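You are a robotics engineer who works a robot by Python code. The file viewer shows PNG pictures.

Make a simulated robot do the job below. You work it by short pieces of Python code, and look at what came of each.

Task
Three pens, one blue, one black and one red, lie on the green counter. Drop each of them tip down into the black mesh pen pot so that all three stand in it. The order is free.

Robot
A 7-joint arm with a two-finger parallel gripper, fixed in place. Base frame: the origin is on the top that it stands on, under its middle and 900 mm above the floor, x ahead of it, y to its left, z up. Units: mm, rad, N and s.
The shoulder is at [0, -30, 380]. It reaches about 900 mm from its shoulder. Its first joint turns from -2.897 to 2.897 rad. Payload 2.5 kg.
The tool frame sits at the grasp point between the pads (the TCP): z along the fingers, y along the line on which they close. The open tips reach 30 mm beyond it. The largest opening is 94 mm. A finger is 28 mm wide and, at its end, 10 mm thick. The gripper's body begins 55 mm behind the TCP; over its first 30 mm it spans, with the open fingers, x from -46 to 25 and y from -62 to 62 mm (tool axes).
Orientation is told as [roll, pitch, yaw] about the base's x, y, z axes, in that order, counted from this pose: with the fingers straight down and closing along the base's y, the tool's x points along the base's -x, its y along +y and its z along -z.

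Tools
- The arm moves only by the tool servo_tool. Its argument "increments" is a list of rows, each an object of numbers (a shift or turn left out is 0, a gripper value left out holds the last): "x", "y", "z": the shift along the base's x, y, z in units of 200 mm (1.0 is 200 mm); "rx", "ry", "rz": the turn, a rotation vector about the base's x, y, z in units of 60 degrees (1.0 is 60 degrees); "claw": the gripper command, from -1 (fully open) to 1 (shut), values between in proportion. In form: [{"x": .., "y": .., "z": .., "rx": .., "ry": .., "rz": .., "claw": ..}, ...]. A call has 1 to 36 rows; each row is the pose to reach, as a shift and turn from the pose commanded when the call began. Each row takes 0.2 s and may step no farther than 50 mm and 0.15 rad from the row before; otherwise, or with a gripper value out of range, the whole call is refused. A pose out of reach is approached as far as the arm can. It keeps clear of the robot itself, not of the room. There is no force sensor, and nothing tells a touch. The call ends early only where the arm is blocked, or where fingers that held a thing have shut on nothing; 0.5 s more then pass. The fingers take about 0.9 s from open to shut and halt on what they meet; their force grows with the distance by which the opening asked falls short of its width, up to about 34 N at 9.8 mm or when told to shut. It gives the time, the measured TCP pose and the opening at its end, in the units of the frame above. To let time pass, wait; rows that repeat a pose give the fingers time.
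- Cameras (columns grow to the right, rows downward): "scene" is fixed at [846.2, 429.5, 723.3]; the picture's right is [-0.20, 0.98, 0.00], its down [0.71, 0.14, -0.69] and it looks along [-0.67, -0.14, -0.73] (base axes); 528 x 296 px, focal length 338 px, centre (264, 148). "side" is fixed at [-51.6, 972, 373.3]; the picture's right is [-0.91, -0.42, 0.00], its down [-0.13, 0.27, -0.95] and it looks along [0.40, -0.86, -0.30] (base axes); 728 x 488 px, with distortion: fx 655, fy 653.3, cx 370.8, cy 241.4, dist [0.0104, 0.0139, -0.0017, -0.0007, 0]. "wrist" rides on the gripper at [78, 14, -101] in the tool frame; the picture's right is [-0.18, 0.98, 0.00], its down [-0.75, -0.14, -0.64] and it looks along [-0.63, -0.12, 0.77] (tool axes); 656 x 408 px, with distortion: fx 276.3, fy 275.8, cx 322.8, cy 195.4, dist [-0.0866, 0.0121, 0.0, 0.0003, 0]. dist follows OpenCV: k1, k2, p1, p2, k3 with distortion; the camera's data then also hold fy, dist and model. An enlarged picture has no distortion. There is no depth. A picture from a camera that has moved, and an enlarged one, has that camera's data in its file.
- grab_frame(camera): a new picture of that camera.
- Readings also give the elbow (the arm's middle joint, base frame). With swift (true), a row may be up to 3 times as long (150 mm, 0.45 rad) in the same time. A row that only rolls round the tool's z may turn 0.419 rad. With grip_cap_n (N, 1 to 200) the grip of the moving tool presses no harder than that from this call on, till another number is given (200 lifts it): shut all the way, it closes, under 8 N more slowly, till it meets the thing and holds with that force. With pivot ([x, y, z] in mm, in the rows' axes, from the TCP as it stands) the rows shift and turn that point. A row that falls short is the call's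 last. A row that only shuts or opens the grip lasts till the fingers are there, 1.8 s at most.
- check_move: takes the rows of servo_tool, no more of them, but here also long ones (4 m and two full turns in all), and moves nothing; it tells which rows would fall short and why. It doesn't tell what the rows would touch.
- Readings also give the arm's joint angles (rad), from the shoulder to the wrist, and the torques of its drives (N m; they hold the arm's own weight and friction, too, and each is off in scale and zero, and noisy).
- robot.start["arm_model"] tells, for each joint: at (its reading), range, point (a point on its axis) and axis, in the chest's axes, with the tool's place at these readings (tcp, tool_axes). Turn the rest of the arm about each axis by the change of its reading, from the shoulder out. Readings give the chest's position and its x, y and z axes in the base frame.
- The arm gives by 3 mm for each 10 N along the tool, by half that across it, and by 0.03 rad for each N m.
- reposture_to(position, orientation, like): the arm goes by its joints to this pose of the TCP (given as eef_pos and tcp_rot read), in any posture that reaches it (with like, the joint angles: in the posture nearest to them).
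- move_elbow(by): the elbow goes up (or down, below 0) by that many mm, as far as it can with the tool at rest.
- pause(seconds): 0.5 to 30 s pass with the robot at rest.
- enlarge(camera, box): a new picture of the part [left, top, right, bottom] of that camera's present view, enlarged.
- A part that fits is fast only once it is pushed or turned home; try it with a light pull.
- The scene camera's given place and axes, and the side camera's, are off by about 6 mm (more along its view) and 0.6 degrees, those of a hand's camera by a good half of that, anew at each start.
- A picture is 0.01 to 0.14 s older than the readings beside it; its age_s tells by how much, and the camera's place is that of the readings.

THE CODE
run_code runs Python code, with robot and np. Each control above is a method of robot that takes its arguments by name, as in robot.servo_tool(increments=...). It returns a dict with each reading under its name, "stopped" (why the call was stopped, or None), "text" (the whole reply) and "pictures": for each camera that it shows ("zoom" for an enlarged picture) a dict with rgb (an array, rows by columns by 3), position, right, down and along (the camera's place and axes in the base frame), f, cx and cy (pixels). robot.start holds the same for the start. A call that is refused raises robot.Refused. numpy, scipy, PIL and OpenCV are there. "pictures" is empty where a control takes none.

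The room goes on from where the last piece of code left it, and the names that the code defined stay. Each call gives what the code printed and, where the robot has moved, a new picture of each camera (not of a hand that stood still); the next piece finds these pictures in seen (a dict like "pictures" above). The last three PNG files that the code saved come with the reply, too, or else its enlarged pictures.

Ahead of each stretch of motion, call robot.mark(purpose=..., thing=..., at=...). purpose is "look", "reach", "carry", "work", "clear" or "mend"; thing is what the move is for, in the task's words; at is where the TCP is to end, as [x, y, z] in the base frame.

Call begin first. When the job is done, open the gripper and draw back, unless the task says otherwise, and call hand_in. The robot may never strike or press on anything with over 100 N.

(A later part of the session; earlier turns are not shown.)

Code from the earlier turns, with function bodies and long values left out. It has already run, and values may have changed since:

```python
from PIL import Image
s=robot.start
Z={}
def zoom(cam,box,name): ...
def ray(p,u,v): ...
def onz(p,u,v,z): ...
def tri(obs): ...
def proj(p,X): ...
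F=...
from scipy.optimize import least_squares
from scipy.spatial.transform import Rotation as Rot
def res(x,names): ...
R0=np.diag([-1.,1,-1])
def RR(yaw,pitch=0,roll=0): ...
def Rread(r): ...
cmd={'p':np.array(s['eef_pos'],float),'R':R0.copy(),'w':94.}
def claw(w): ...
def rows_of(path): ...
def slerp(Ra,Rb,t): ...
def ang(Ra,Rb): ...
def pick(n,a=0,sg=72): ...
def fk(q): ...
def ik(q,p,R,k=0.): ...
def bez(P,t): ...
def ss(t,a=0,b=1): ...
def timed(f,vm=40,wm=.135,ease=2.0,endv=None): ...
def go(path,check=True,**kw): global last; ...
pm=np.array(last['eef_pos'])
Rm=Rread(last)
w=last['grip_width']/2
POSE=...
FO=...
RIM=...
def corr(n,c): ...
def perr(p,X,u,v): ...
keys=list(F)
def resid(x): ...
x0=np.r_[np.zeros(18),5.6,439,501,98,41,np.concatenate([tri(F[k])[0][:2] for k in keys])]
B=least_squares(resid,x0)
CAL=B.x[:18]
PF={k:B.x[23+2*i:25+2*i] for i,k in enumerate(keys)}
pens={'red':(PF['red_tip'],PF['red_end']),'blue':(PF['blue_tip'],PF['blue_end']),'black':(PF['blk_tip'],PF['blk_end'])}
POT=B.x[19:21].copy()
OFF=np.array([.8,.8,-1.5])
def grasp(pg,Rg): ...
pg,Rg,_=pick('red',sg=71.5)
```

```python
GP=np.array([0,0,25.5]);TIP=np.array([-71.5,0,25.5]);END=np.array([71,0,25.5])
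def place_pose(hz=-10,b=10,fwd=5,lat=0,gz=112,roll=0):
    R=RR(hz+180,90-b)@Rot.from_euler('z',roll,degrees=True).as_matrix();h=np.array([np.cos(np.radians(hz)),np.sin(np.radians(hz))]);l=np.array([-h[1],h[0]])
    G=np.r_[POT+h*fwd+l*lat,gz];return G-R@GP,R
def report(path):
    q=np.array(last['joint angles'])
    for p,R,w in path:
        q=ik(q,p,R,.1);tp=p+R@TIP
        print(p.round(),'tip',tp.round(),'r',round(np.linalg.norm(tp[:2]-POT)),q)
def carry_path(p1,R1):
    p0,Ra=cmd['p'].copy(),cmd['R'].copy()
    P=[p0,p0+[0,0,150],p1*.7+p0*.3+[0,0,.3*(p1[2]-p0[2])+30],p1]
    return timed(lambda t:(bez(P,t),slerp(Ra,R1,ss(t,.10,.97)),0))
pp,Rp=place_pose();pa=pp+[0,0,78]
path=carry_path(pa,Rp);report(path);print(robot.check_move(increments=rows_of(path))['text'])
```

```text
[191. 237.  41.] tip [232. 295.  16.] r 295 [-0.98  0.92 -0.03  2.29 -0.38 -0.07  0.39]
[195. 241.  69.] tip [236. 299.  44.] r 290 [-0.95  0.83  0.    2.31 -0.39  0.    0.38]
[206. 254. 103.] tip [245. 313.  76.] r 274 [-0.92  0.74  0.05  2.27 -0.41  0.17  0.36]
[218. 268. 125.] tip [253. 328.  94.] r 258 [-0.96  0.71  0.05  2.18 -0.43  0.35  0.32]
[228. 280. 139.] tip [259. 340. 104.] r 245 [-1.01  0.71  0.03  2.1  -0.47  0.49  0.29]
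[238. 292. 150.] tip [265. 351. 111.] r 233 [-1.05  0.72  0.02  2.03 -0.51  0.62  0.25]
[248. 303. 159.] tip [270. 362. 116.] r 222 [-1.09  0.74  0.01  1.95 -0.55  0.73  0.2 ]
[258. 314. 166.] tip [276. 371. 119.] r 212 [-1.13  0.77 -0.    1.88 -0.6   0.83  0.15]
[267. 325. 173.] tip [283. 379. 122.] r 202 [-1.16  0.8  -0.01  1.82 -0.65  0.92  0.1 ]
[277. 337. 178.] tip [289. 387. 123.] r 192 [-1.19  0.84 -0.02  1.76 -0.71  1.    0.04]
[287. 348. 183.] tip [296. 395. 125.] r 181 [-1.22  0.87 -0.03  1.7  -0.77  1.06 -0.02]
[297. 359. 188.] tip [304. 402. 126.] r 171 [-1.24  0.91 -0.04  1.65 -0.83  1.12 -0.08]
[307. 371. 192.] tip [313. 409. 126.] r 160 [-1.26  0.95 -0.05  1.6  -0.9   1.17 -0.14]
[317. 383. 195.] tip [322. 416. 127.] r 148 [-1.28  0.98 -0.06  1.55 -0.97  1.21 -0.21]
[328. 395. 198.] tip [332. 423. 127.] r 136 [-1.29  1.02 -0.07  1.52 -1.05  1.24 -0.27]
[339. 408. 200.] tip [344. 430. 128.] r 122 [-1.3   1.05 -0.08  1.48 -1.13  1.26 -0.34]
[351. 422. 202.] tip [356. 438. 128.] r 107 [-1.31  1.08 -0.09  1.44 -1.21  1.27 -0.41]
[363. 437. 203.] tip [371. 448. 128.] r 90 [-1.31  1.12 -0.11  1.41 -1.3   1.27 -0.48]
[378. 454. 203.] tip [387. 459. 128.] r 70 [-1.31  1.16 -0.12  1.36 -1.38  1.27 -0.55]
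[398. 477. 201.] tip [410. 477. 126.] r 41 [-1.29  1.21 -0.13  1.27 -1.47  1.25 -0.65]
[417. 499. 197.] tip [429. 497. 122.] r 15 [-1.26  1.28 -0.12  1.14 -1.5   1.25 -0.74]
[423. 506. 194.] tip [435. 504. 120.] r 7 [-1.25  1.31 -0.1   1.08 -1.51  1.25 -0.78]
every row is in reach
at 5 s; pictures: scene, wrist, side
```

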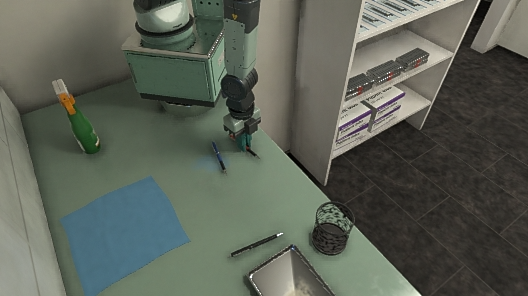

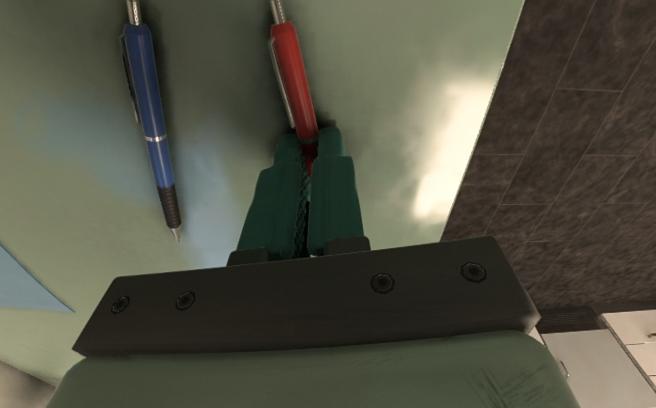

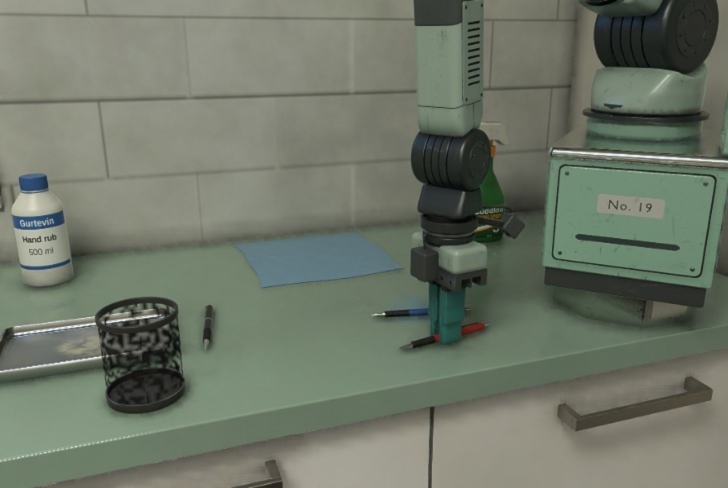

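```python
robot.mark(purpose='carry',thing='red pen',at=[float(x) for x in pp])
go(path,check=False)
def zc(cam,box,name):
    r=robot.enlarge(camera=cam,box=box);p=r['pictures']['zoom'];Z[name]=p
    Image.fromarray(p['rgb']).save(name+'.png');POSE2[name]=POSE[name]=(np.array(last['eef_pos']),Rread(last),last['grip_width']);return corr(name,CAL)
POSE2={}
a=zc('side',[20,150,260,420],'s3');b=zc('scene',[290,140,400,262],'c3')
for X in (TIP,END): print(proj(a,cmd['p']+cmd['R']@X),proj(b,cmd['p']+cmd['R']@X))
```

```text
22 rows; t 10.2 stopped None pos [422.9, 504.1, 194.9] err [ 0.3  -1.72  0.47] rot err deg [-0.15  0.27 -0.16] w 8.8 q [-1.311, 1.312, -0.23, 1.087, -1.396, 1.182, -0.784] tq [-0.23, -23.16, -2.35, -7.47, -0.9, 0.99, -0.01]
[252.87 257.61] [245.49 168.1 ]
[197.95  11.87] [268.62  87.82]
at 10 s; pictures: scene, wrist, side, s3.png, c3.png
```

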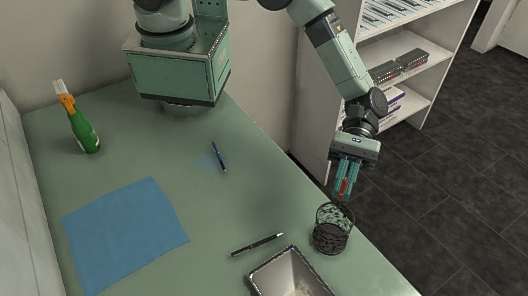

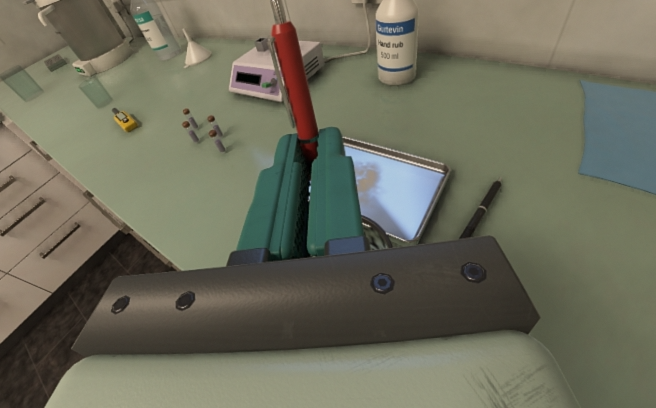

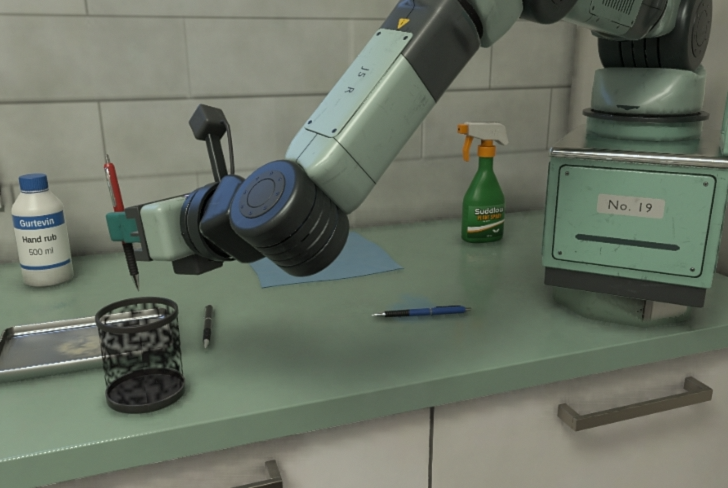

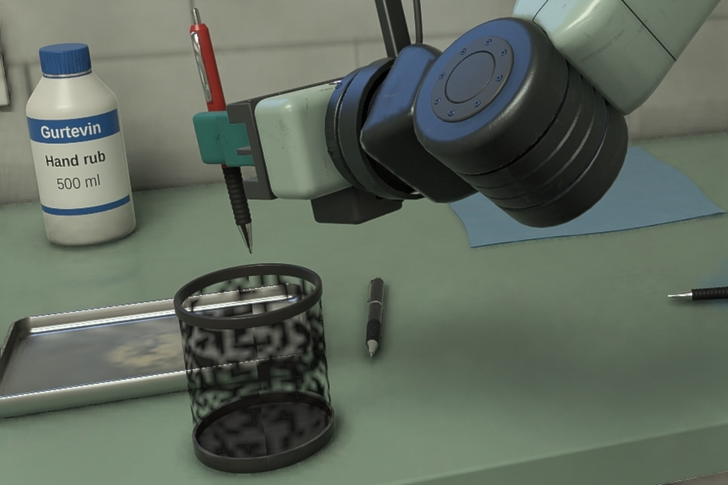

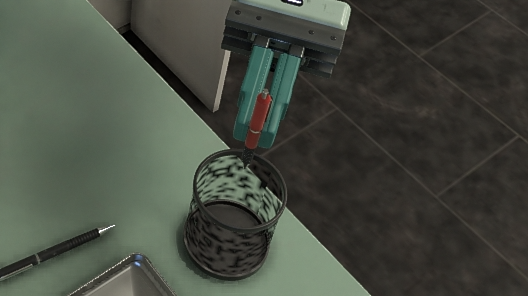

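```python
def lower(pp,Rp):
    p0,Ra=cmd['p'].copy(),cmd['R'].copy()
    return go(timed(lambda t:(p0+(pp-p0)*t,slerp(Ra,Rp,t),0),vm=26,ease=1.5))
def release(name,w=26):
    robot.mark(purpose='clear',thing=name,at=[float(x) for x in cmd['p']])
    return go([(cmd['p'].copy(),cmd['R'].copy(),w)],check=False)
pp,Rp=place_pose(gz=114.5)
robot.mark(purpose='carry',thing='red pen',at=[float(x) for x in pp])
lower(pp,Rp);release('red pen')
a=zc('side',[50,240,250,420],'s4');b=zc('scene',[295,180,375,260],'c4');c=zc('wrist',[170,60,480,280],'w4')
```

```text
5 rows; t 11.7 stopped None pos [421.3, 505.1, 118.9] err [-1.3  -0.72 -0.03] rot err deg [-0.08  0.14 -0.11] w 8.8 q [-1.295, 1.504, -0.225, 0.911, -1.381, 1.196, -0.763] tq [-0.1, -22.88, -2.14, -6.88, -0.84, 1.0, -0.02]
1 rows; t 12.2 stopped None pos [421.3, 505.0, 118.5] err [-1.3  -0.82 -0.43] rot err deg [ 0.01 -0.05 -0.18] w 25.9 q [-1.297, 1.508, -0.229, 0.909, -1.382, 1.197, -0.757] tq [0.24, -22.83, -1.71, -7.21, -0.69, 0.96, -0.07]
at 13 s; pictures: scene, wrist, side, s4.png, c4.png, w4.png
```

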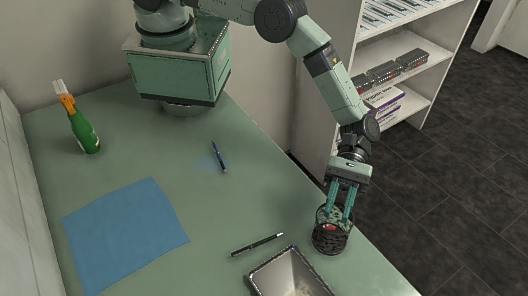

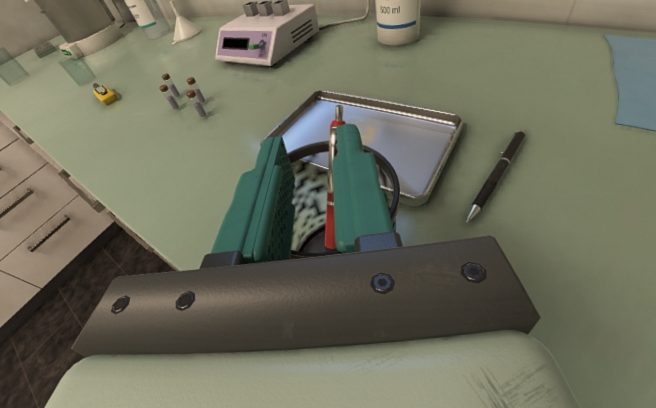

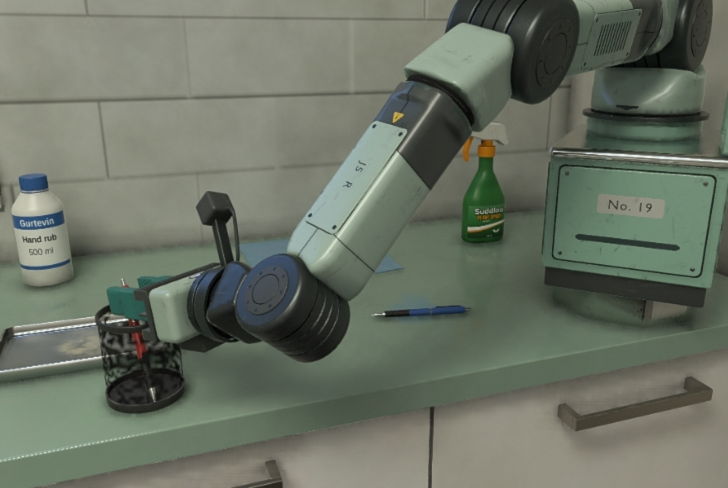

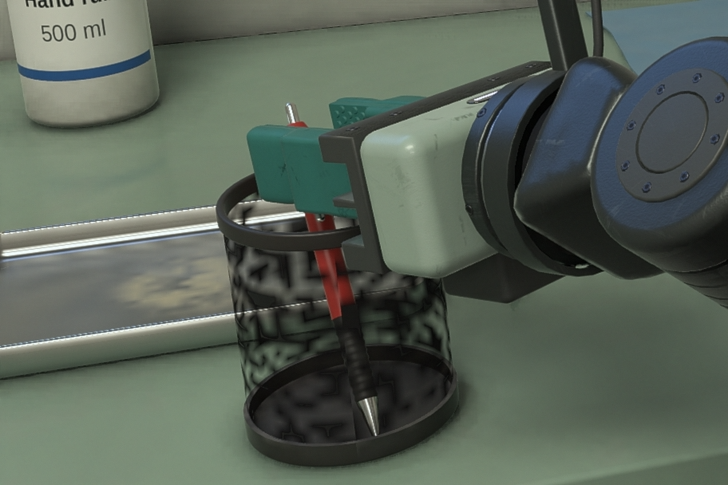

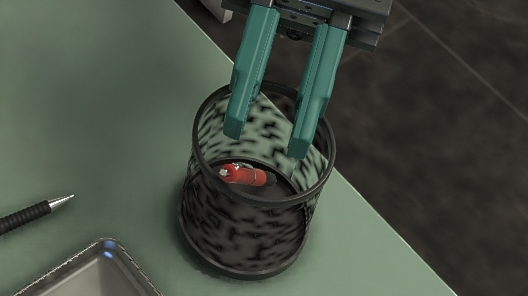

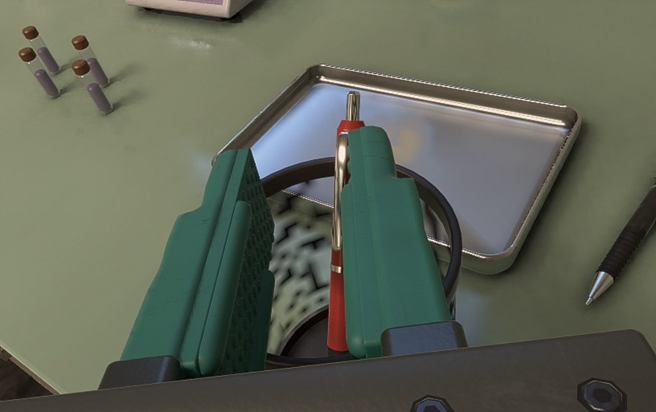

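```python
def tri2(obs):
    A=np.zeros((3,3));b=np.zeros(3);rs=[]
    for n,u,v in obs:
        o,d=ray(corr(n,CAL),u,v);M=np.eye(3)-np.outer(d,d);A+=M;b+=M@o;rs.append((o,M))
    x=np.linalg.solve(A,b)
    return x,[round(float(np.linalg.norm(M@(x-o))),1) for o,M in rs]
print('red end',tri2([('s4',290,104),('c4',223,173),('w4',354,93)]),'tip',onz(corr('s4',CAL),376,436,4))
def handpts(p,R,w):
    L=[(x,sy*(w/2+t),z) for x in(-14,14) for sy in(-1,1) for z,t in((30,0),(30,10),(5,17),(-25,18))]+[(x,y,z) for x in(-46,25) for y in(-62,0,62) for z in(-55,-85)]
    return p+np.array(L)@R.T
def potclear(p,R,w):
    X=handpts(p,R,w);r=np.linalg.norm(X[:,:2]-POT,axis=1)
    return np.hypot(np.maximum(r-41,0),np.maximum(X[:,2]-98,0)).min()
def reach_path(p1,R1,w1=32,up=120):
    p0,Ra,w0=cmd['p'].copy(),cmd['R'].copy(),cmd['w']
    P=[p0,p0-55*Ra[:,2]+[0,0,65],p1+[0,0,up],p1]
    return timed(lambda t:(bez(P,t),slerp(Ra,R1,ss(t,.08,.92)),w0 if t<.3 else w1))
pg,Rg,_=pick('blue',sg=71.5);pg[2]=32
path=reach_path(pg+[0,0,40],Rg)
q=np.array(last['joint angles'])
for p,R,w in path:
    q=ik(q,p,R,.1);print(p.round(),round(potclear(p,R,w)),q)
print(robot.check_move(increments=rows_of(path+[(pg,Rg,32)]))['text'])
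```

```text
red end (array([482.71, 478.13, 119.85]), [0.6, 0.9, 1.3]) tip [417.2  516.99   4.  ]
[417. 506. 127.] 10 [-1.3   1.48 -0.2   0.95 -1.41  1.21 -0.75]
[398. 492. 145.] 27 [-1.32  1.38 -0.17  1.1  -1.42  1.24 -0.67]
[382. 472. 155.] 39 [-1.31  1.32 -0.13  1.18 -1.37  1.29 -0.57]
[371. 455. 161.] 47 [-1.3   1.27 -0.09  1.23 -1.31  1.33 -0.49]
[361. 440. 164.] 57 [-1.28  1.24 -0.06  1.27 -1.25  1.35 -0.4 ]
[353. 424. 167.] 68 [-1.26  1.2  -0.03  1.3  -1.18  1.36 -0.32]
[345. 409. 168.] 82 [-1.24  1.16 -0.01  1.34 -1.12  1.36 -0.23]
[337. 395. 169.] 97 [-1.22  1.12  0.01  1.39 -1.05  1.34 -0.14]
[330. 380. 170.] 112 [-1.19  1.08  0.03  1.44 -0.99  1.32 -0.06]
[323. 365. 169.] 123 [-1.16  1.03  0.04  1.49 -0.92  1.28  0.02]
[317. 351. 169.] 133 [-1.13  0.99  0.05  1.55 -0.86  1.22  0.1 ]
[310. 336. 168.] 144 [-1.1   0.94  0.05  1.62 -0.8   1.16  0.18]
[304. 322. 166.] 158 [-1.07  0.9   0.06  1.69 -0.75  1.08  0.24]
[298. 307. 164.] 173 [-1.04  0.85  0.06  1.76 -0.7   1.    0.31]
[291. 292. 161.] 189 [-1.    0.81  0.06  1.83 -0.65  0.9   0.36]
[285. 277. 158.] 204 [-0.96  0.77  0.06  1.91 -0.6   0.8   0.41]
[279. 262. 153.] 218 [-0.92  0.73  0.05  1.99 -0.55  0.69  0.45]
[272. 246. 148.] 231 [-0.87  0.7   0.05  2.08 -0.51  0.57  0.49]
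[266. 230. 140.] 241 [-0.81  0.68  0.06  2.16 -0.46  0.44  0.51]
[259. 212. 130.] 253 [-0.74  0.67  0.06  2.25 -0.43  0.29  0.52]
[250. 189. 108.] 269 [-0.68  0.71  0.05  2.34 -0.41  0.1   0.54]
[246. 178.  82.] 275 [-0.7   0.79 -0.    2.36 -0.42 -0.    0.54]
[246. 177.  72.] 274 [-0.72  0.82 -0.02  2.35 -0.42 -0.03  0.54]
every row is in reach
at 13 s; pictures: scene, wrist, side
```

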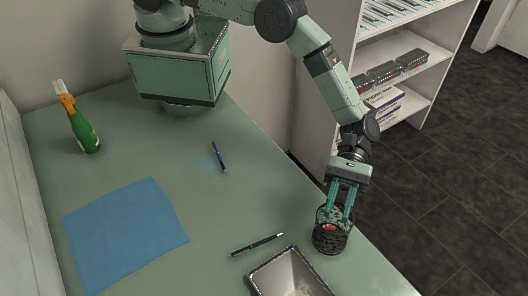

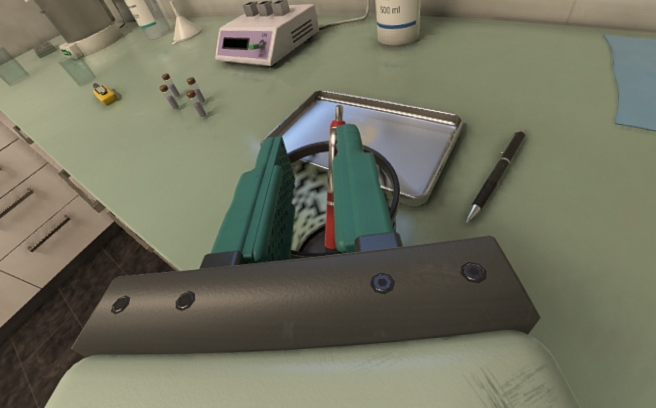

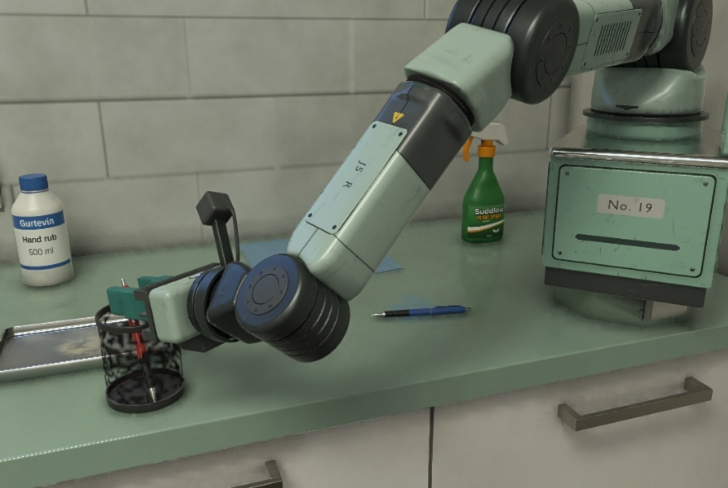

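```python
robot.mark(purpose='reach',thing='blue pen',at=[float(x) for x in pg])
go(path,check=False)
a=zc('side',[60,260,240,420],'s5');b=zc('scene',[295,190,375,260],'c5');c=zc('wrist',[170,0,480,240],'w5')
for k in('blue_tip','blue_band','blue_end'):print(k,proj(c,np.r_[PF[k],5.4]))
```

```text
23 rows; t 17.5 stopped None pos [244.2, 176.3, 70.9] err [-1.5  -0.92 -1.1 ] rot err deg [ 0.13 -0.19 -0.03] w 32.1 q [-0.723, 0.826, -0.023, 2.353, -0.365, -0.042, 0.49] tq [0.13, -14.59, 0.7, -3.23, -0.08, 0.27, -0.05]
blue_tip [338.71 361.87]
blue_band [302.97 203.67]
blue_end [261.66  15.54]
at 18 s; pictures: scene, wrist, side, s5.png, c5.png, w5.png
```

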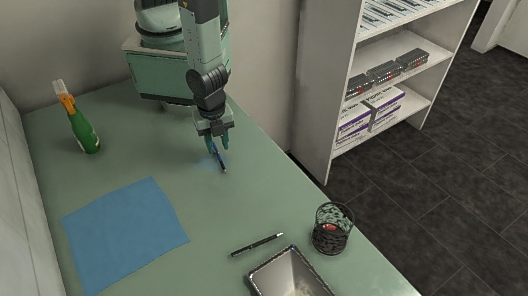

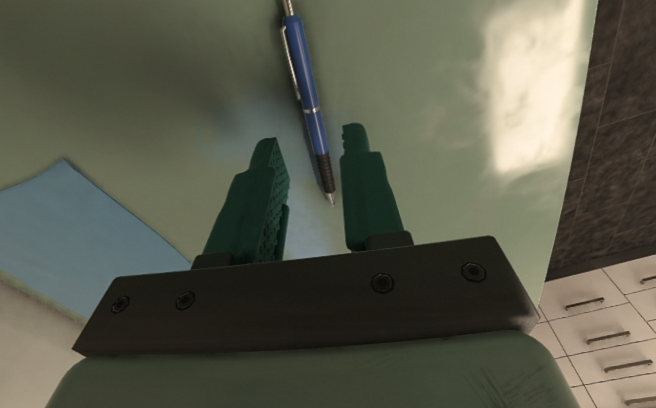

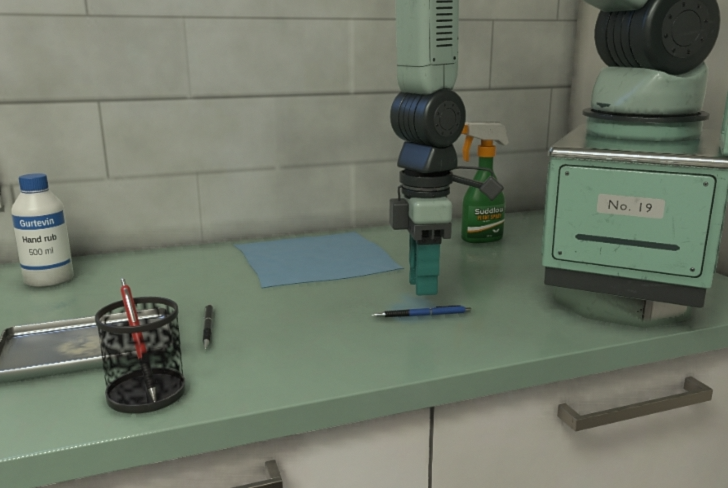

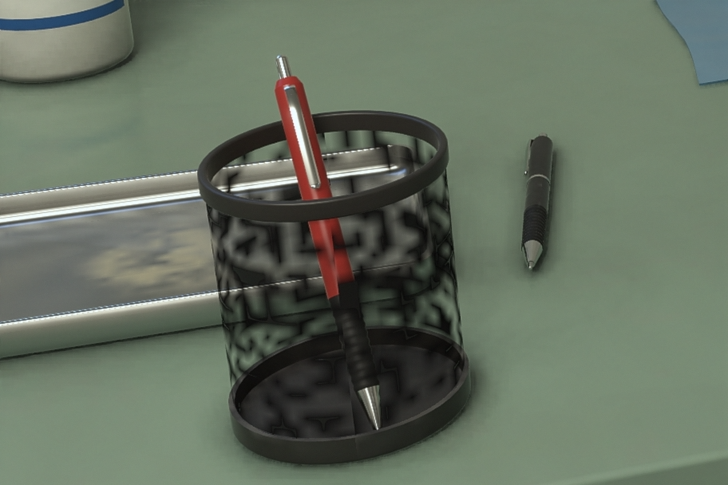

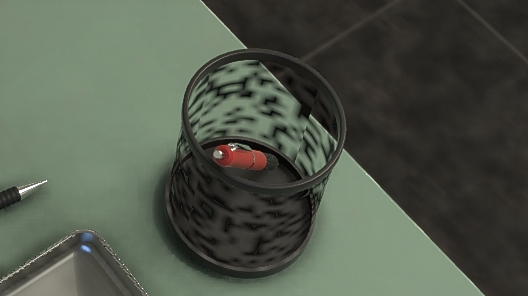

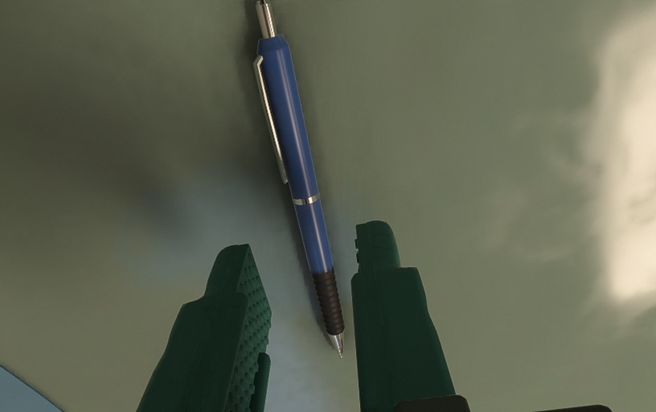

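```python
t_=onz(c,342,358,5.4);b_=onz(c,306,202,8);print(t_,b_)
pg=pg+[0.3,1.0,0.2]
grasp(pg,Rg)
a=zc('side',[365,270,485,350],'s6');c=zc('wrist',[190,40,450,260],'w6')
def lane_pose(f,l,az,hz=-10,b=10,roll=0,gz=119):
    R=RR(hz+180,90-b)@Rot.from_euler('z',roll,degrees=True).as_matrix();h=np.array([np.cos(np.radians(az)),np.sin(np.radians(az))])
    G=np.r_[POT+h*f+np.array([-h[1],h[0]])*l,gz];return G-R@GP+[1,1,0],R
def segdist(a0,a1,b0,b1):
    t=np.linspace(0,1,150)[:,None];A=a0+(a1-a0)*t;Bb=b0+(b1-b0)*t
    return np.linalg.norm(A[:,None]-Bb[None],axis=2).min()
RE=tri2([('s5',281,57),('c5',218,154)])[0];RT=onz(corr('s5',CAL),378,430,4);print(RE,RT,np.linalg.norm(RE-RT))
pp,Rp=lane_pose(0,19,-31)
for dz in (40,0,-20,-44): print(dz,segdist(pp+Rp@TIP+[-1,-1,dz],pp+Rp@END+[-1,-1,dz],RT,RE))
path=carry_path(pp+[0,0,72],Rp);report(path);print(robot.check_move(increments=rows_of(path+[(pp,Rp,0)]))['text'])
```

```text
[302.45 216.83   5.4 ] [233.36 170.76   8.  ]
5 rows; t 20.1 stopped None pos [244.6, 176.1, 32.2] err [-1.4  -2.12  0.  ] rot err deg [-0.03 -0.16 -0.03] w 9.1 q [-0.75, 0.946, -0.051, 2.304, -0.349, -0.117, 0.485] tq [0.16, -14.55, 0.22, -2.41, 0.05, 0.22, -0.06]
[481.99 479.42 120.16] [416.99 517.06   4.  ] 138.3249865743436
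40 34.13627703134727
0 17.297584827907368
-20 14.832017478394826
-44 16.75837432893237
[246. 179.  42.] tip [306. 218.  16.] r 316 [-0.74  0.92 -0.04  2.31 -0.35 -0.09  0.49]
[249. 184.  70.] tip [309. 223.  44.] r 310 [-0.72  0.83 -0.01  2.32 -0.36 -0.01  0.49]
[257. 200. 104.] tip [316. 241.  77.] r 291 [-0.73  0.74  0.03  2.28 -0.36  0.15  0.48]
[266. 217. 124.] tip [321. 260.  95.] r 271 [-0.8   0.7   0.01  2.21 -0.39  0.32  0.46]
[274. 231. 137.] tip [325. 277. 105.] r 254 [-0.86  0.7  -0.    2.13 -0.43  0.46  0.44]
[281. 245. 148.] tip [328. 293. 112.] r 239 [-0.92  0.71 -0.01  2.05 -0.47  0.58  0.41]
[288. 258. 156.] tip [331. 307. 117.] r 225 [-0.96  0.74 -0.02  1.98 -0.52  0.69  0.37]
[295. 271. 163.] tip [333. 321. 121.] r 212 [-1.    0.76 -0.02  1.91 -0.56  0.8   0.33]
[302. 284. 170.] tip [336. 333. 124.] r 200 [-1.04  0.79 -0.02  1.84 -0.61  0.89  0.29]
[308. 296. 175.] tip [339. 345. 126.] r 188 [-1.08  0.83 -0.03  1.78 -0.66  0.98  0.23]
[315. 309. 180.] tip [342. 356. 127.] r 177 [-1.11  0.86 -0.03  1.72 -0.72  1.05  0.17]
[322. 322. 185.] tip [346. 367. 128.] r 166 [-1.14  0.9  -0.03  1.66 -0.78  1.12  0.11]
[329. 336. 189.] tip [349. 378. 129.] r 156 [-1.16  0.93 -0.04  1.61 -0.84  1.18  0.04]
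[336. 349. 192.] tip [354. 388. 129.] r 145 [-1.19  0.97 -0.04  1.56 -0.9   1.23 -0.03]
[343. 363. 195.] tip [359. 397. 129.] r 134 [-1.21  1.   -0.05  1.52 -0.97  1.26 -0.1 ]
[351. 377. 198.] tip [364. 407. 130.] r 123 [-1.23  1.04 -0.05  1.48 -1.04  1.29 -0.18]
[359. 392. 200.] tip [370. 417. 130.] r 112 [-1.24  1.07 -0.06  1.44 -1.11  1.31 -0.25]
[367. 407. 202.] tip [377. 428. 130.] r 99 [-1.25  1.1  -0.07  1.41 -1.19  1.32 -0.33]
[375. 423. 204.] tip [386. 439. 130.] r 85 [-1.26  1.13 -0.08  1.37 -1.26  1.32 -0.41]
[385. 441. 204.] tip [395. 452. 130.] r 69 [-1.27  1.16 -0.08  1.33 -1.34  1.31 -0.5 ]
[396. 462. 204.] tip [407. 467. 129.] r 50 [-1.27  1.19 -0.09  1.28 -1.42  1.3  -0.59]
[411. 491. 202.] tip [423. 490. 127.] r 23 [-1.26  1.25 -0.09  1.17 -1.49  1.27 -0.71]
[424. 516. 198.] tip [437. 513. 123.] r 13 [-1.24  1.33 -0.08  1.01 -1.51  1.27 -0.82]
[428. 524. 195.] tip [441. 522. 121.] r 19 [-1.23  1.36 -0.07  0.94 -1.51  1.28 -0.86]
every row is in reach
at 20 s; pictures: scene, wrist, side, s6.png, w6.png
```

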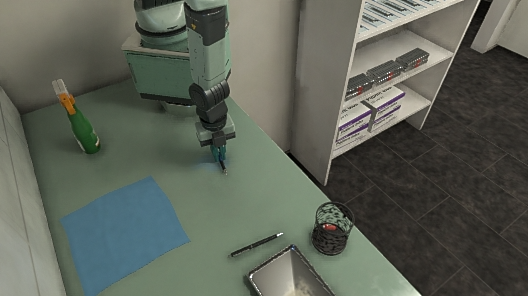

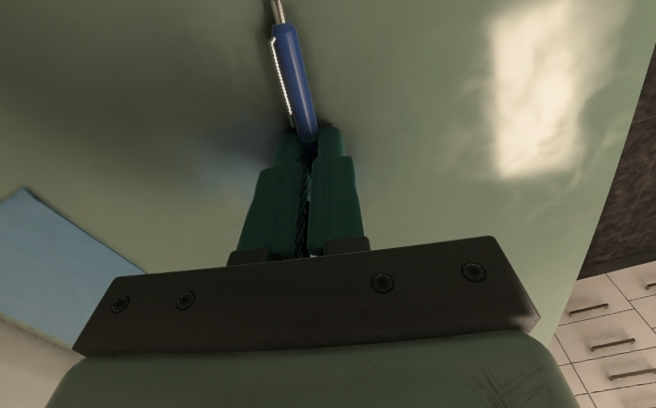

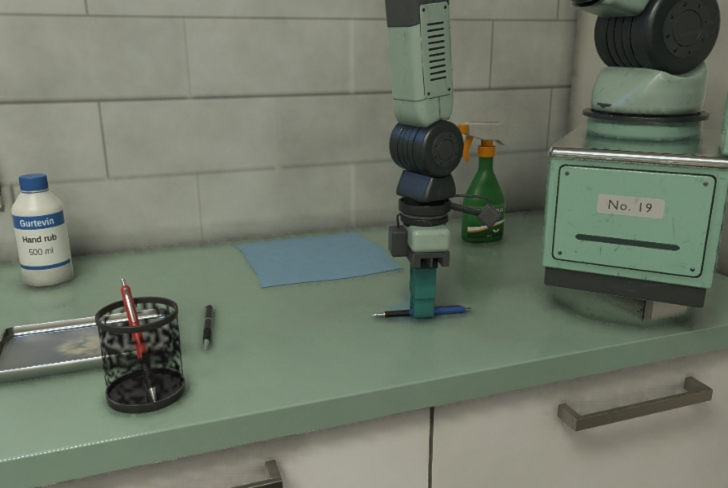

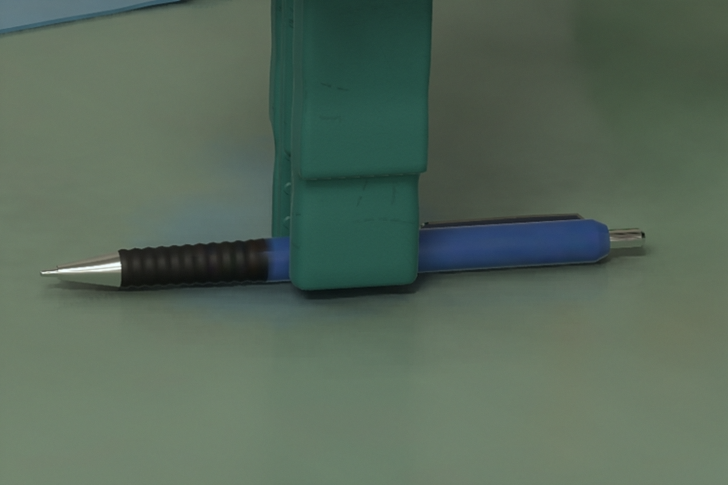

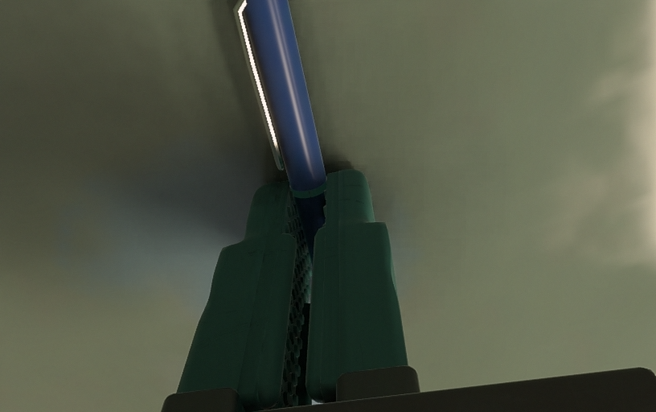

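```python
robot.mark(purpose='carry',thing='blue pen',at=[float(x) for x in pp])
go(path,check=False)
a=zc('side',[20,150,260,420],'s7');b=zc('scene',[290,160,400,262],'c7')
for X in (TIP,END): print(proj(a,cmd['p']+cmd['R']@X),proj(b,cmd['p']+cmd['R']@X))
```

```text
24 rows; t 25.4 stopped None pos [426.0, 521.6, 196.0] err [-2.46 -2.38  0.57] rot err deg [-0.15  0.33 -0.21] w 9.1 q [-1.285, 1.361, -0.188, 0.953, -1.396, 1.218, -0.866] tq [-0.29, -23.85, -1.62, -7.48, -0.96, 0.93, 0.01]
[221.36 265.2 ] [267.09 153.31]
[163.87  14.55] [300.17  58.2 ]
at 25 s; pictures: scene, wrist, side, s7.png, c7.png
```

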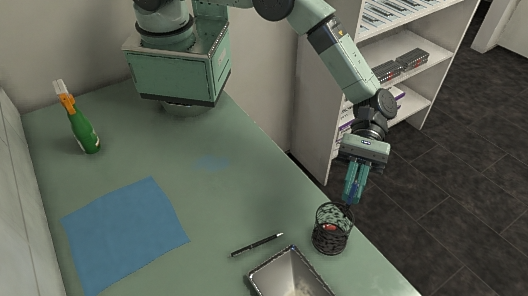

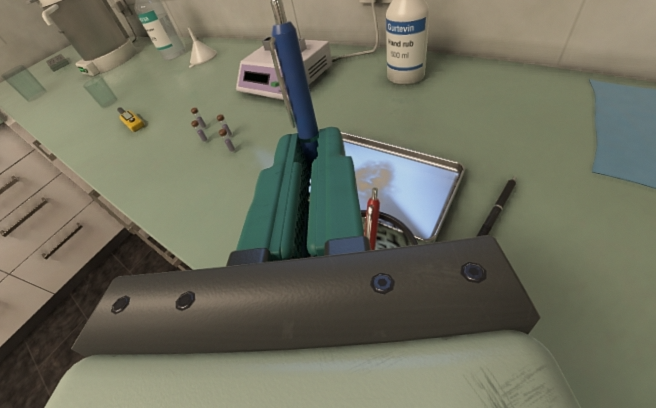

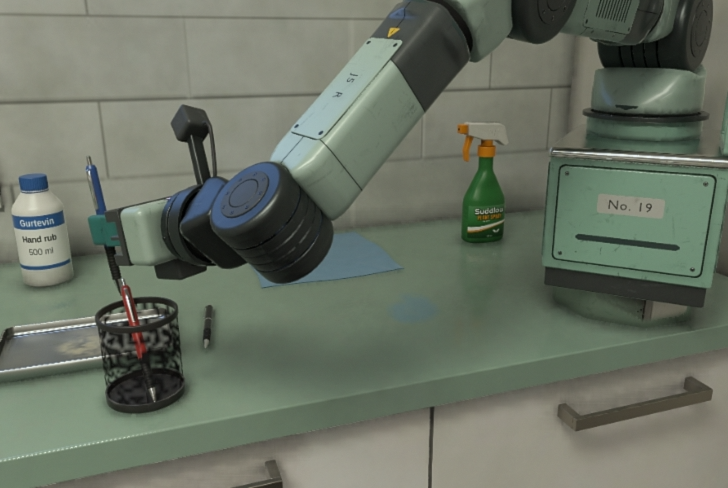

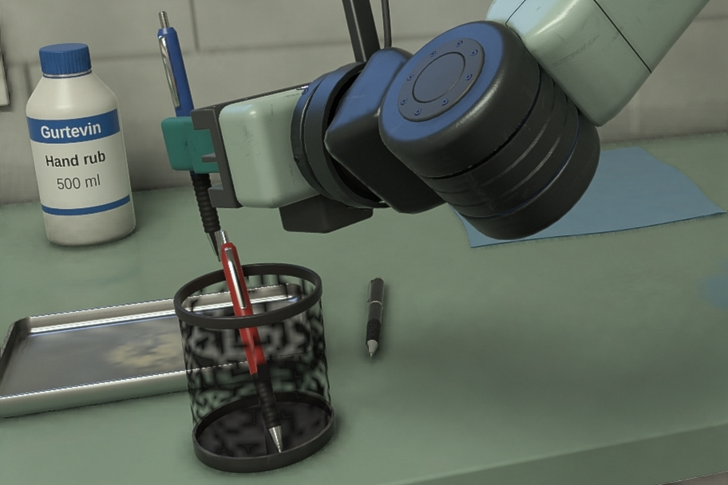

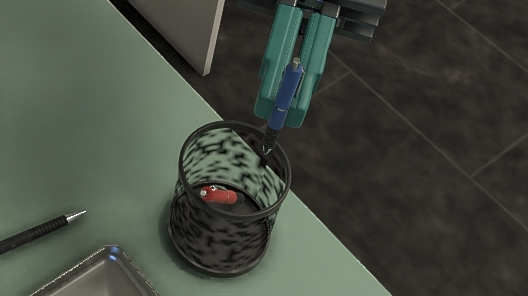

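```python
print(tri2([('s7',163,12),('c7',297,59)]),cmd['p']+cmd['R']@END)
pp=pp+[.7,1.,0]
robot.mark(purpose='carry',thing='blue pen',at=[float(x) for x in pp])
lower(pp,Rp);release('blue pen')
a=zc('side',[50,240,250,420],'s8');b=zc('scene',[295,180,375,260],'c8');c=zc('wrist',[200,60,510,280],'w8')
```

```text
(array([467.46, 515.6 , 261.96]), [0.3, 0.3]) [465.33 517.48 260.92]
5 rows; t 26.6 stopped None pos [426.4, 524.0, 122.5] err [-2.76 -0.98 -0.93] rot err deg [-0.11  0.27 -0.16] w 9.1 q [-1.267, 1.564, -0.187, 0.742, -1.379, 1.236, -0.871] tq [0.17, -23.36, -1.68, -8.31, -1.01, 0.89, 0.03]
1 rows; t 27.4 stopped None pos [426.5, 524.1, 122.6] err [-2.66 -0.88 -0.83] rot err deg [-0.11  0.27 -0.28] w 26.1 q [-1.267, 1.564, -0.187, 0.744, -1.379, 1.234, -0.869] tq [0.17, -23.35, -1.35, -7.82, -0.85, 0.98, -0.02]
at 28 s; pictures: scene, wrist, side, s8.png, c8.png, w8.png
```

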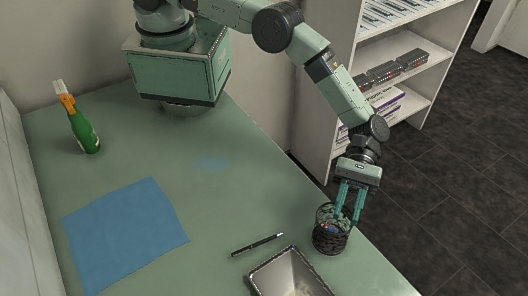

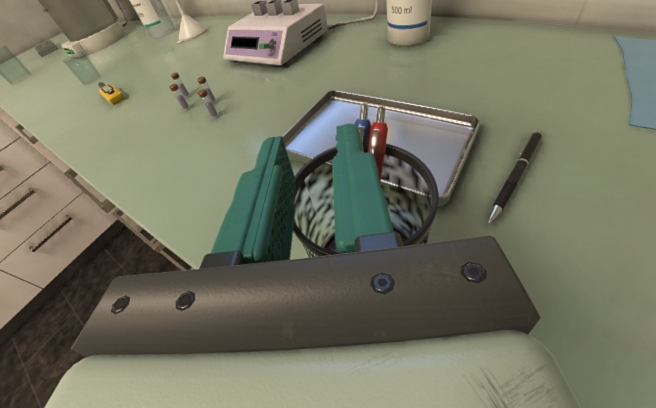

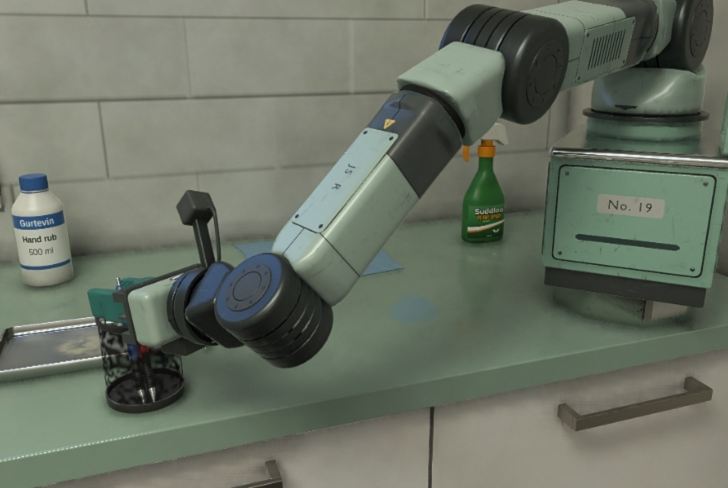

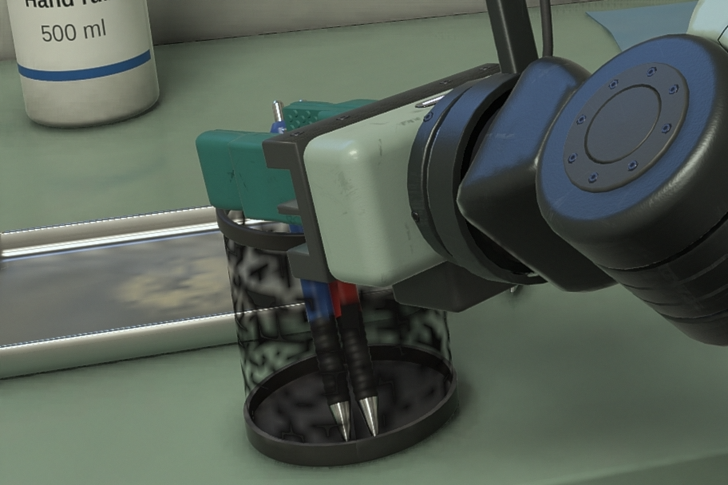

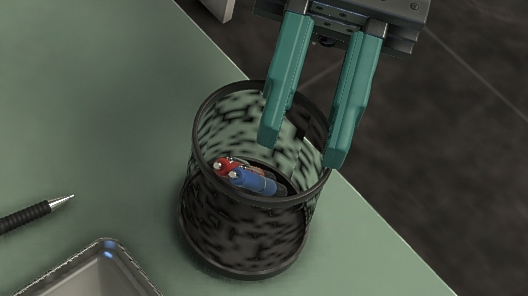

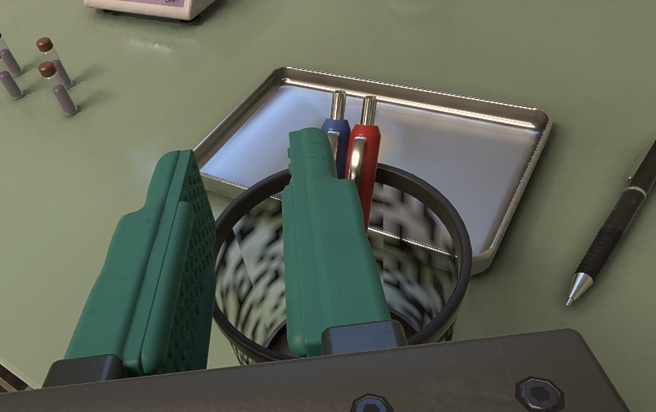

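```python
RE=tri2([('w8',370,98),('c8',217,166)])[0];BE=tri2([('w8',339,92),('c8',232,174),('s8',277,102)])[0]
RT=onz(corr('s8',CAL),375,436,4);BT=onz(corr('s8',CAL),346,442,4);print(RE,RT,BE,BT)
def penclear(p,R,w):
    X=handpts(p,R,w);t=np.linspace(.6,1,20)[:,None];Y=np.vstack([RT+(RE-RT)*t,BT+(BE-BT)*t])
    return np.linalg.norm(X[:,None]-Y[None],axis=2).min()-6
pg,Rg,_=pick('black',sg=71.5);pg=pg+[1.5,1.2,0];pg[2]=32
p0,Ra,w0=cmd['p'].copy(),cmd['R'].copy(),cmd['w'];p1=pg+[0,0,40]
P=[p0,p0+[-25,0,100],p1+[-10,0,150],p1]
f=lambda t:(bez(P,t),slerp(Ra,Rg,ss(t,.08,.92)),w0 if t<.3 else 32)
path=timed(f)
q=np.array(last['joint angles'])
for p,R,w in path:
    q=ik(q,p,R,.1);print(p.round(),round(potclear(p,R,w)),round(penclear(p,R,w)),q)
print(min(penclear(*f(t)) for t in np.linspace(.1,1,100)))
print(robot.check_move(increments=rows_of(path+[(pg,Rg,32)]))['text'])
```

```text
[478.24 473.65 119.88] [417.55 517.16   4.  ] [483.87 482.61 122.11] [424.71 525.37   4.  ]
[427. 524. 133.] 16 22 [-1.26  1.53 -0.17  0.78 -1.41  1.24 -0.86]
[424. 515. 160.] 42 34 [-1.26  1.42 -0.15  0.94 -1.43  1.23 -0.81]
[427. 497. 178.] 56 41 [-1.22  1.3  -0.09  1.06 -1.39  1.19 -0.79]
[430. 483. 186.] 61 44 [-1.17  1.22 -0.03  1.12 -1.33  1.16 -0.79]
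[434. 469. 190.] 64 43 [-1.11  1.16  0.02  1.16 -1.26  1.12 -0.8 ]
[439. 455. 192.] 67 42 [-1.05  1.12  0.06  1.19 -1.18  1.08 -0.83]
[443. 442. 192.] 67 42 [-0.99  1.08  0.1   1.22 -1.09  1.04 -0.86]
[448. 429. 191.] 67 43 [-0.92  1.05  0.14  1.23 -1.    1.   -0.91]
[453. 416. 188.] 68 47 [-0.85  1.03  0.18  1.24 -0.89  0.97 -0.97]
[459. 403. 183.] 70 52 [-0.78  1.02  0.21  1.24 -0.78  0.94 -1.03]
[464. 389. 175.] 73 60 [-0.7   1.03  0.25  1.23 -0.67  0.93 -1.11]
[471. 375. 164.] 79 69 [-0.62  1.04  0.28  1.22 -0.56  0.91 -1.18]
[478. 360. 145.] 88 81 [-0.55  1.08  0.31  1.2  -0.45  0.9  -1.27]
[486. 345. 110.] 94 72 [-0.5   1.15  0.31  1.17 -0.37  0.88 -1.33]
[490. 341.  82.] 81 65 [-0.51  1.21  0.27  1.14 -0.35  0.84 -1.36]
[491. 340.  72.] 78 64 [-0.52  1.22  0.25  1.13 -0.32  0.83 -1.38]
30.719353327562004
every row is in reach
at 28 s; pictures: scene, wrist, side
```

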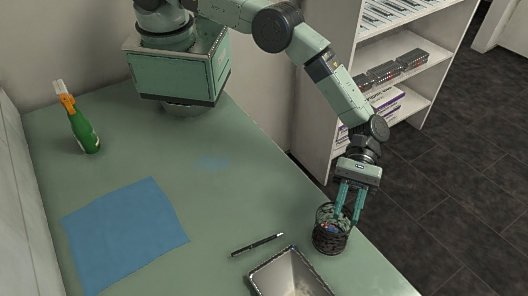

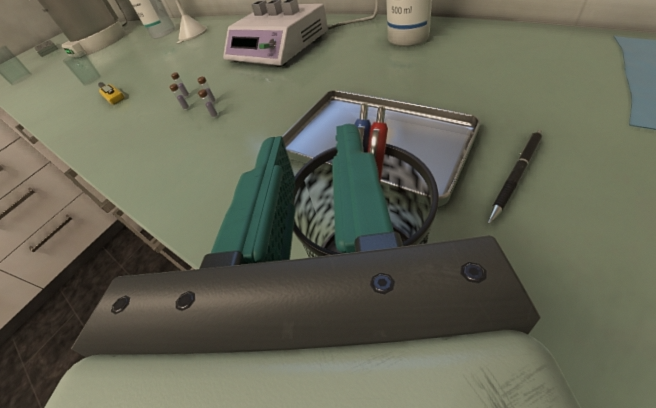

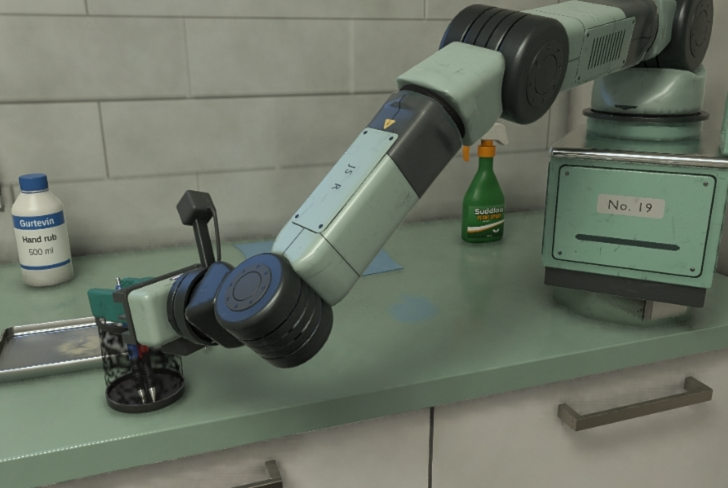

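```python
robot.mark(purpose='reach',thing='black pen',at=[float(x) for x in pg])
go(path,check=False)
a=zc('side',[70,250,270,420],'s9');b=zc('scene',[295,190,375,260],'c9');c=zc('wrist',[170,0,480,240],'w9')
for k in('blk_tip','blk_band','blk_end'):print(k,proj(c,np.r_[PF[k],5.4]))
print(fk(np.array(last['joint angles']))[0])
```

```text
16 rows; t 31.2 stopped None pos [491.1, 340.8, 73.0] err [0.21 0.53 1.  ] rot err deg [-0.14  0.18  0.01] w 31.8 q [-0.429, 1.253, 0.436, 1.126, -0.552, 0.878, -1.253] tq [-0.22, -22.69, 3.79, -6.76, -0.07, 0.11, 0.01]
blk_tip [339.15 353.92]
blk_band [303.58 191.87]
blk_end [263.06   4.65]
[490.78 339.47  73.  ]
at 31 s; pictures: scene, wrist, side, s9.png, c9.png, w9.png
```

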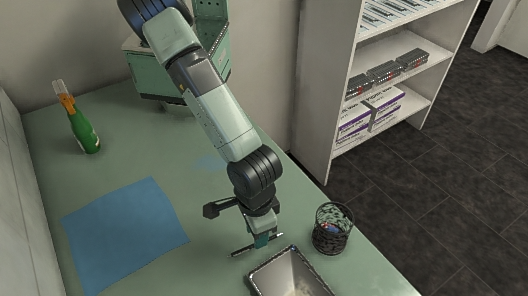

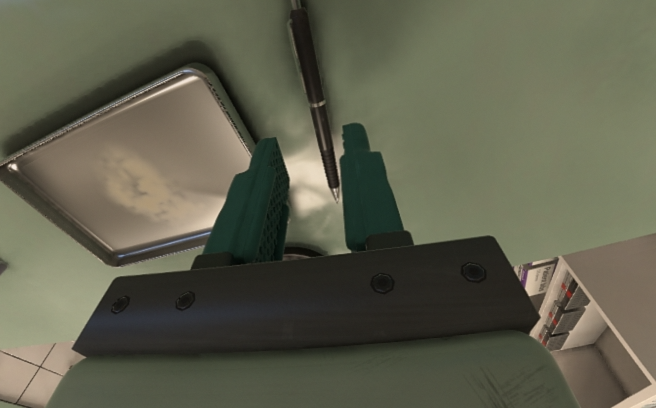

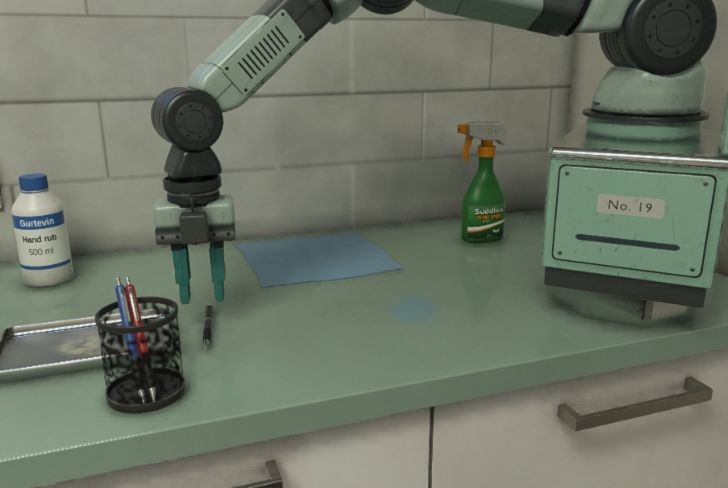

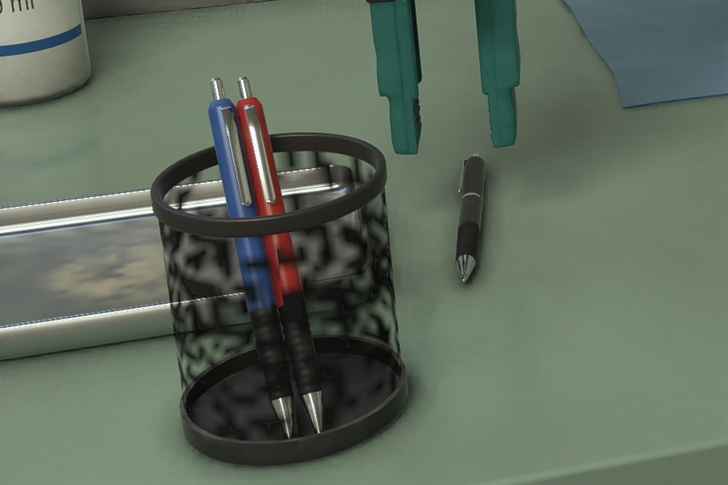

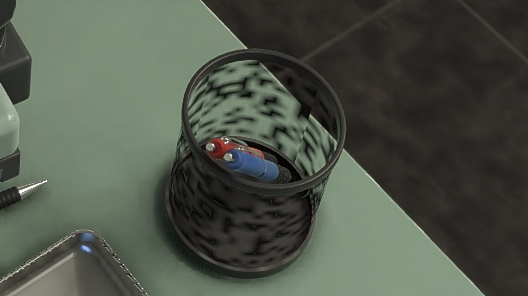

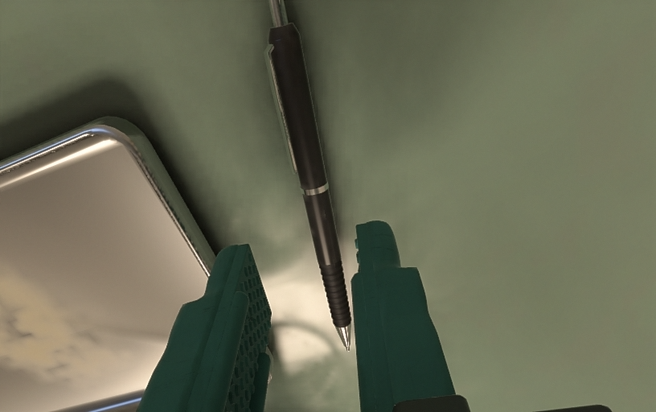

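```python
def intool(n,u,v,z):
    p,R,_=POSE[n];return R.T@(onz(corr(n,CAL),u,v,z)-p)
print('red',intool('w1',345,301,5.4),intool('w1',305,126,9))
print('blue',intool('w5',342,358,5.4),intool('w5',306,202,9),intool('w5',270,40,6))
print('black',intool('w9',349,351,5.4),intool('w9',316,190,9),intool('w9',282,28,6))
for z in(12,20):print('tray',intool('w9',140,135,z),intool('w9',212,255,z))
pm=np.array(last['eef_pos']);Rm=Rread(last)
for y in(-21,21): print(proj(a,pm+Rm@[-14,y,30]))
print(intool('s9',465,282,5.4))
```

```text
red [-74.21   0.33  64.3 ] [10.15  0.05 60.7 ]
blue [-70.68   1.98  65.78] [12.76  1.43 61.85] [63.29  0.84 64.65]
black [-70.04   7.27  67.63] [14.53  7.17 64.03] [64.5   6.38 67.03]
tray [ 44.83 -47.    60.81] [ -2.93 -38.76  60.85]
tray [ 46.46 -43.48  52.83] [  1.13 -35.66  52.86]
[410.12 154.87]
[504.71 147.49]
[-72.15   2.71  67.61]
at 31 s; pictures: none, as the robot has not moved
```

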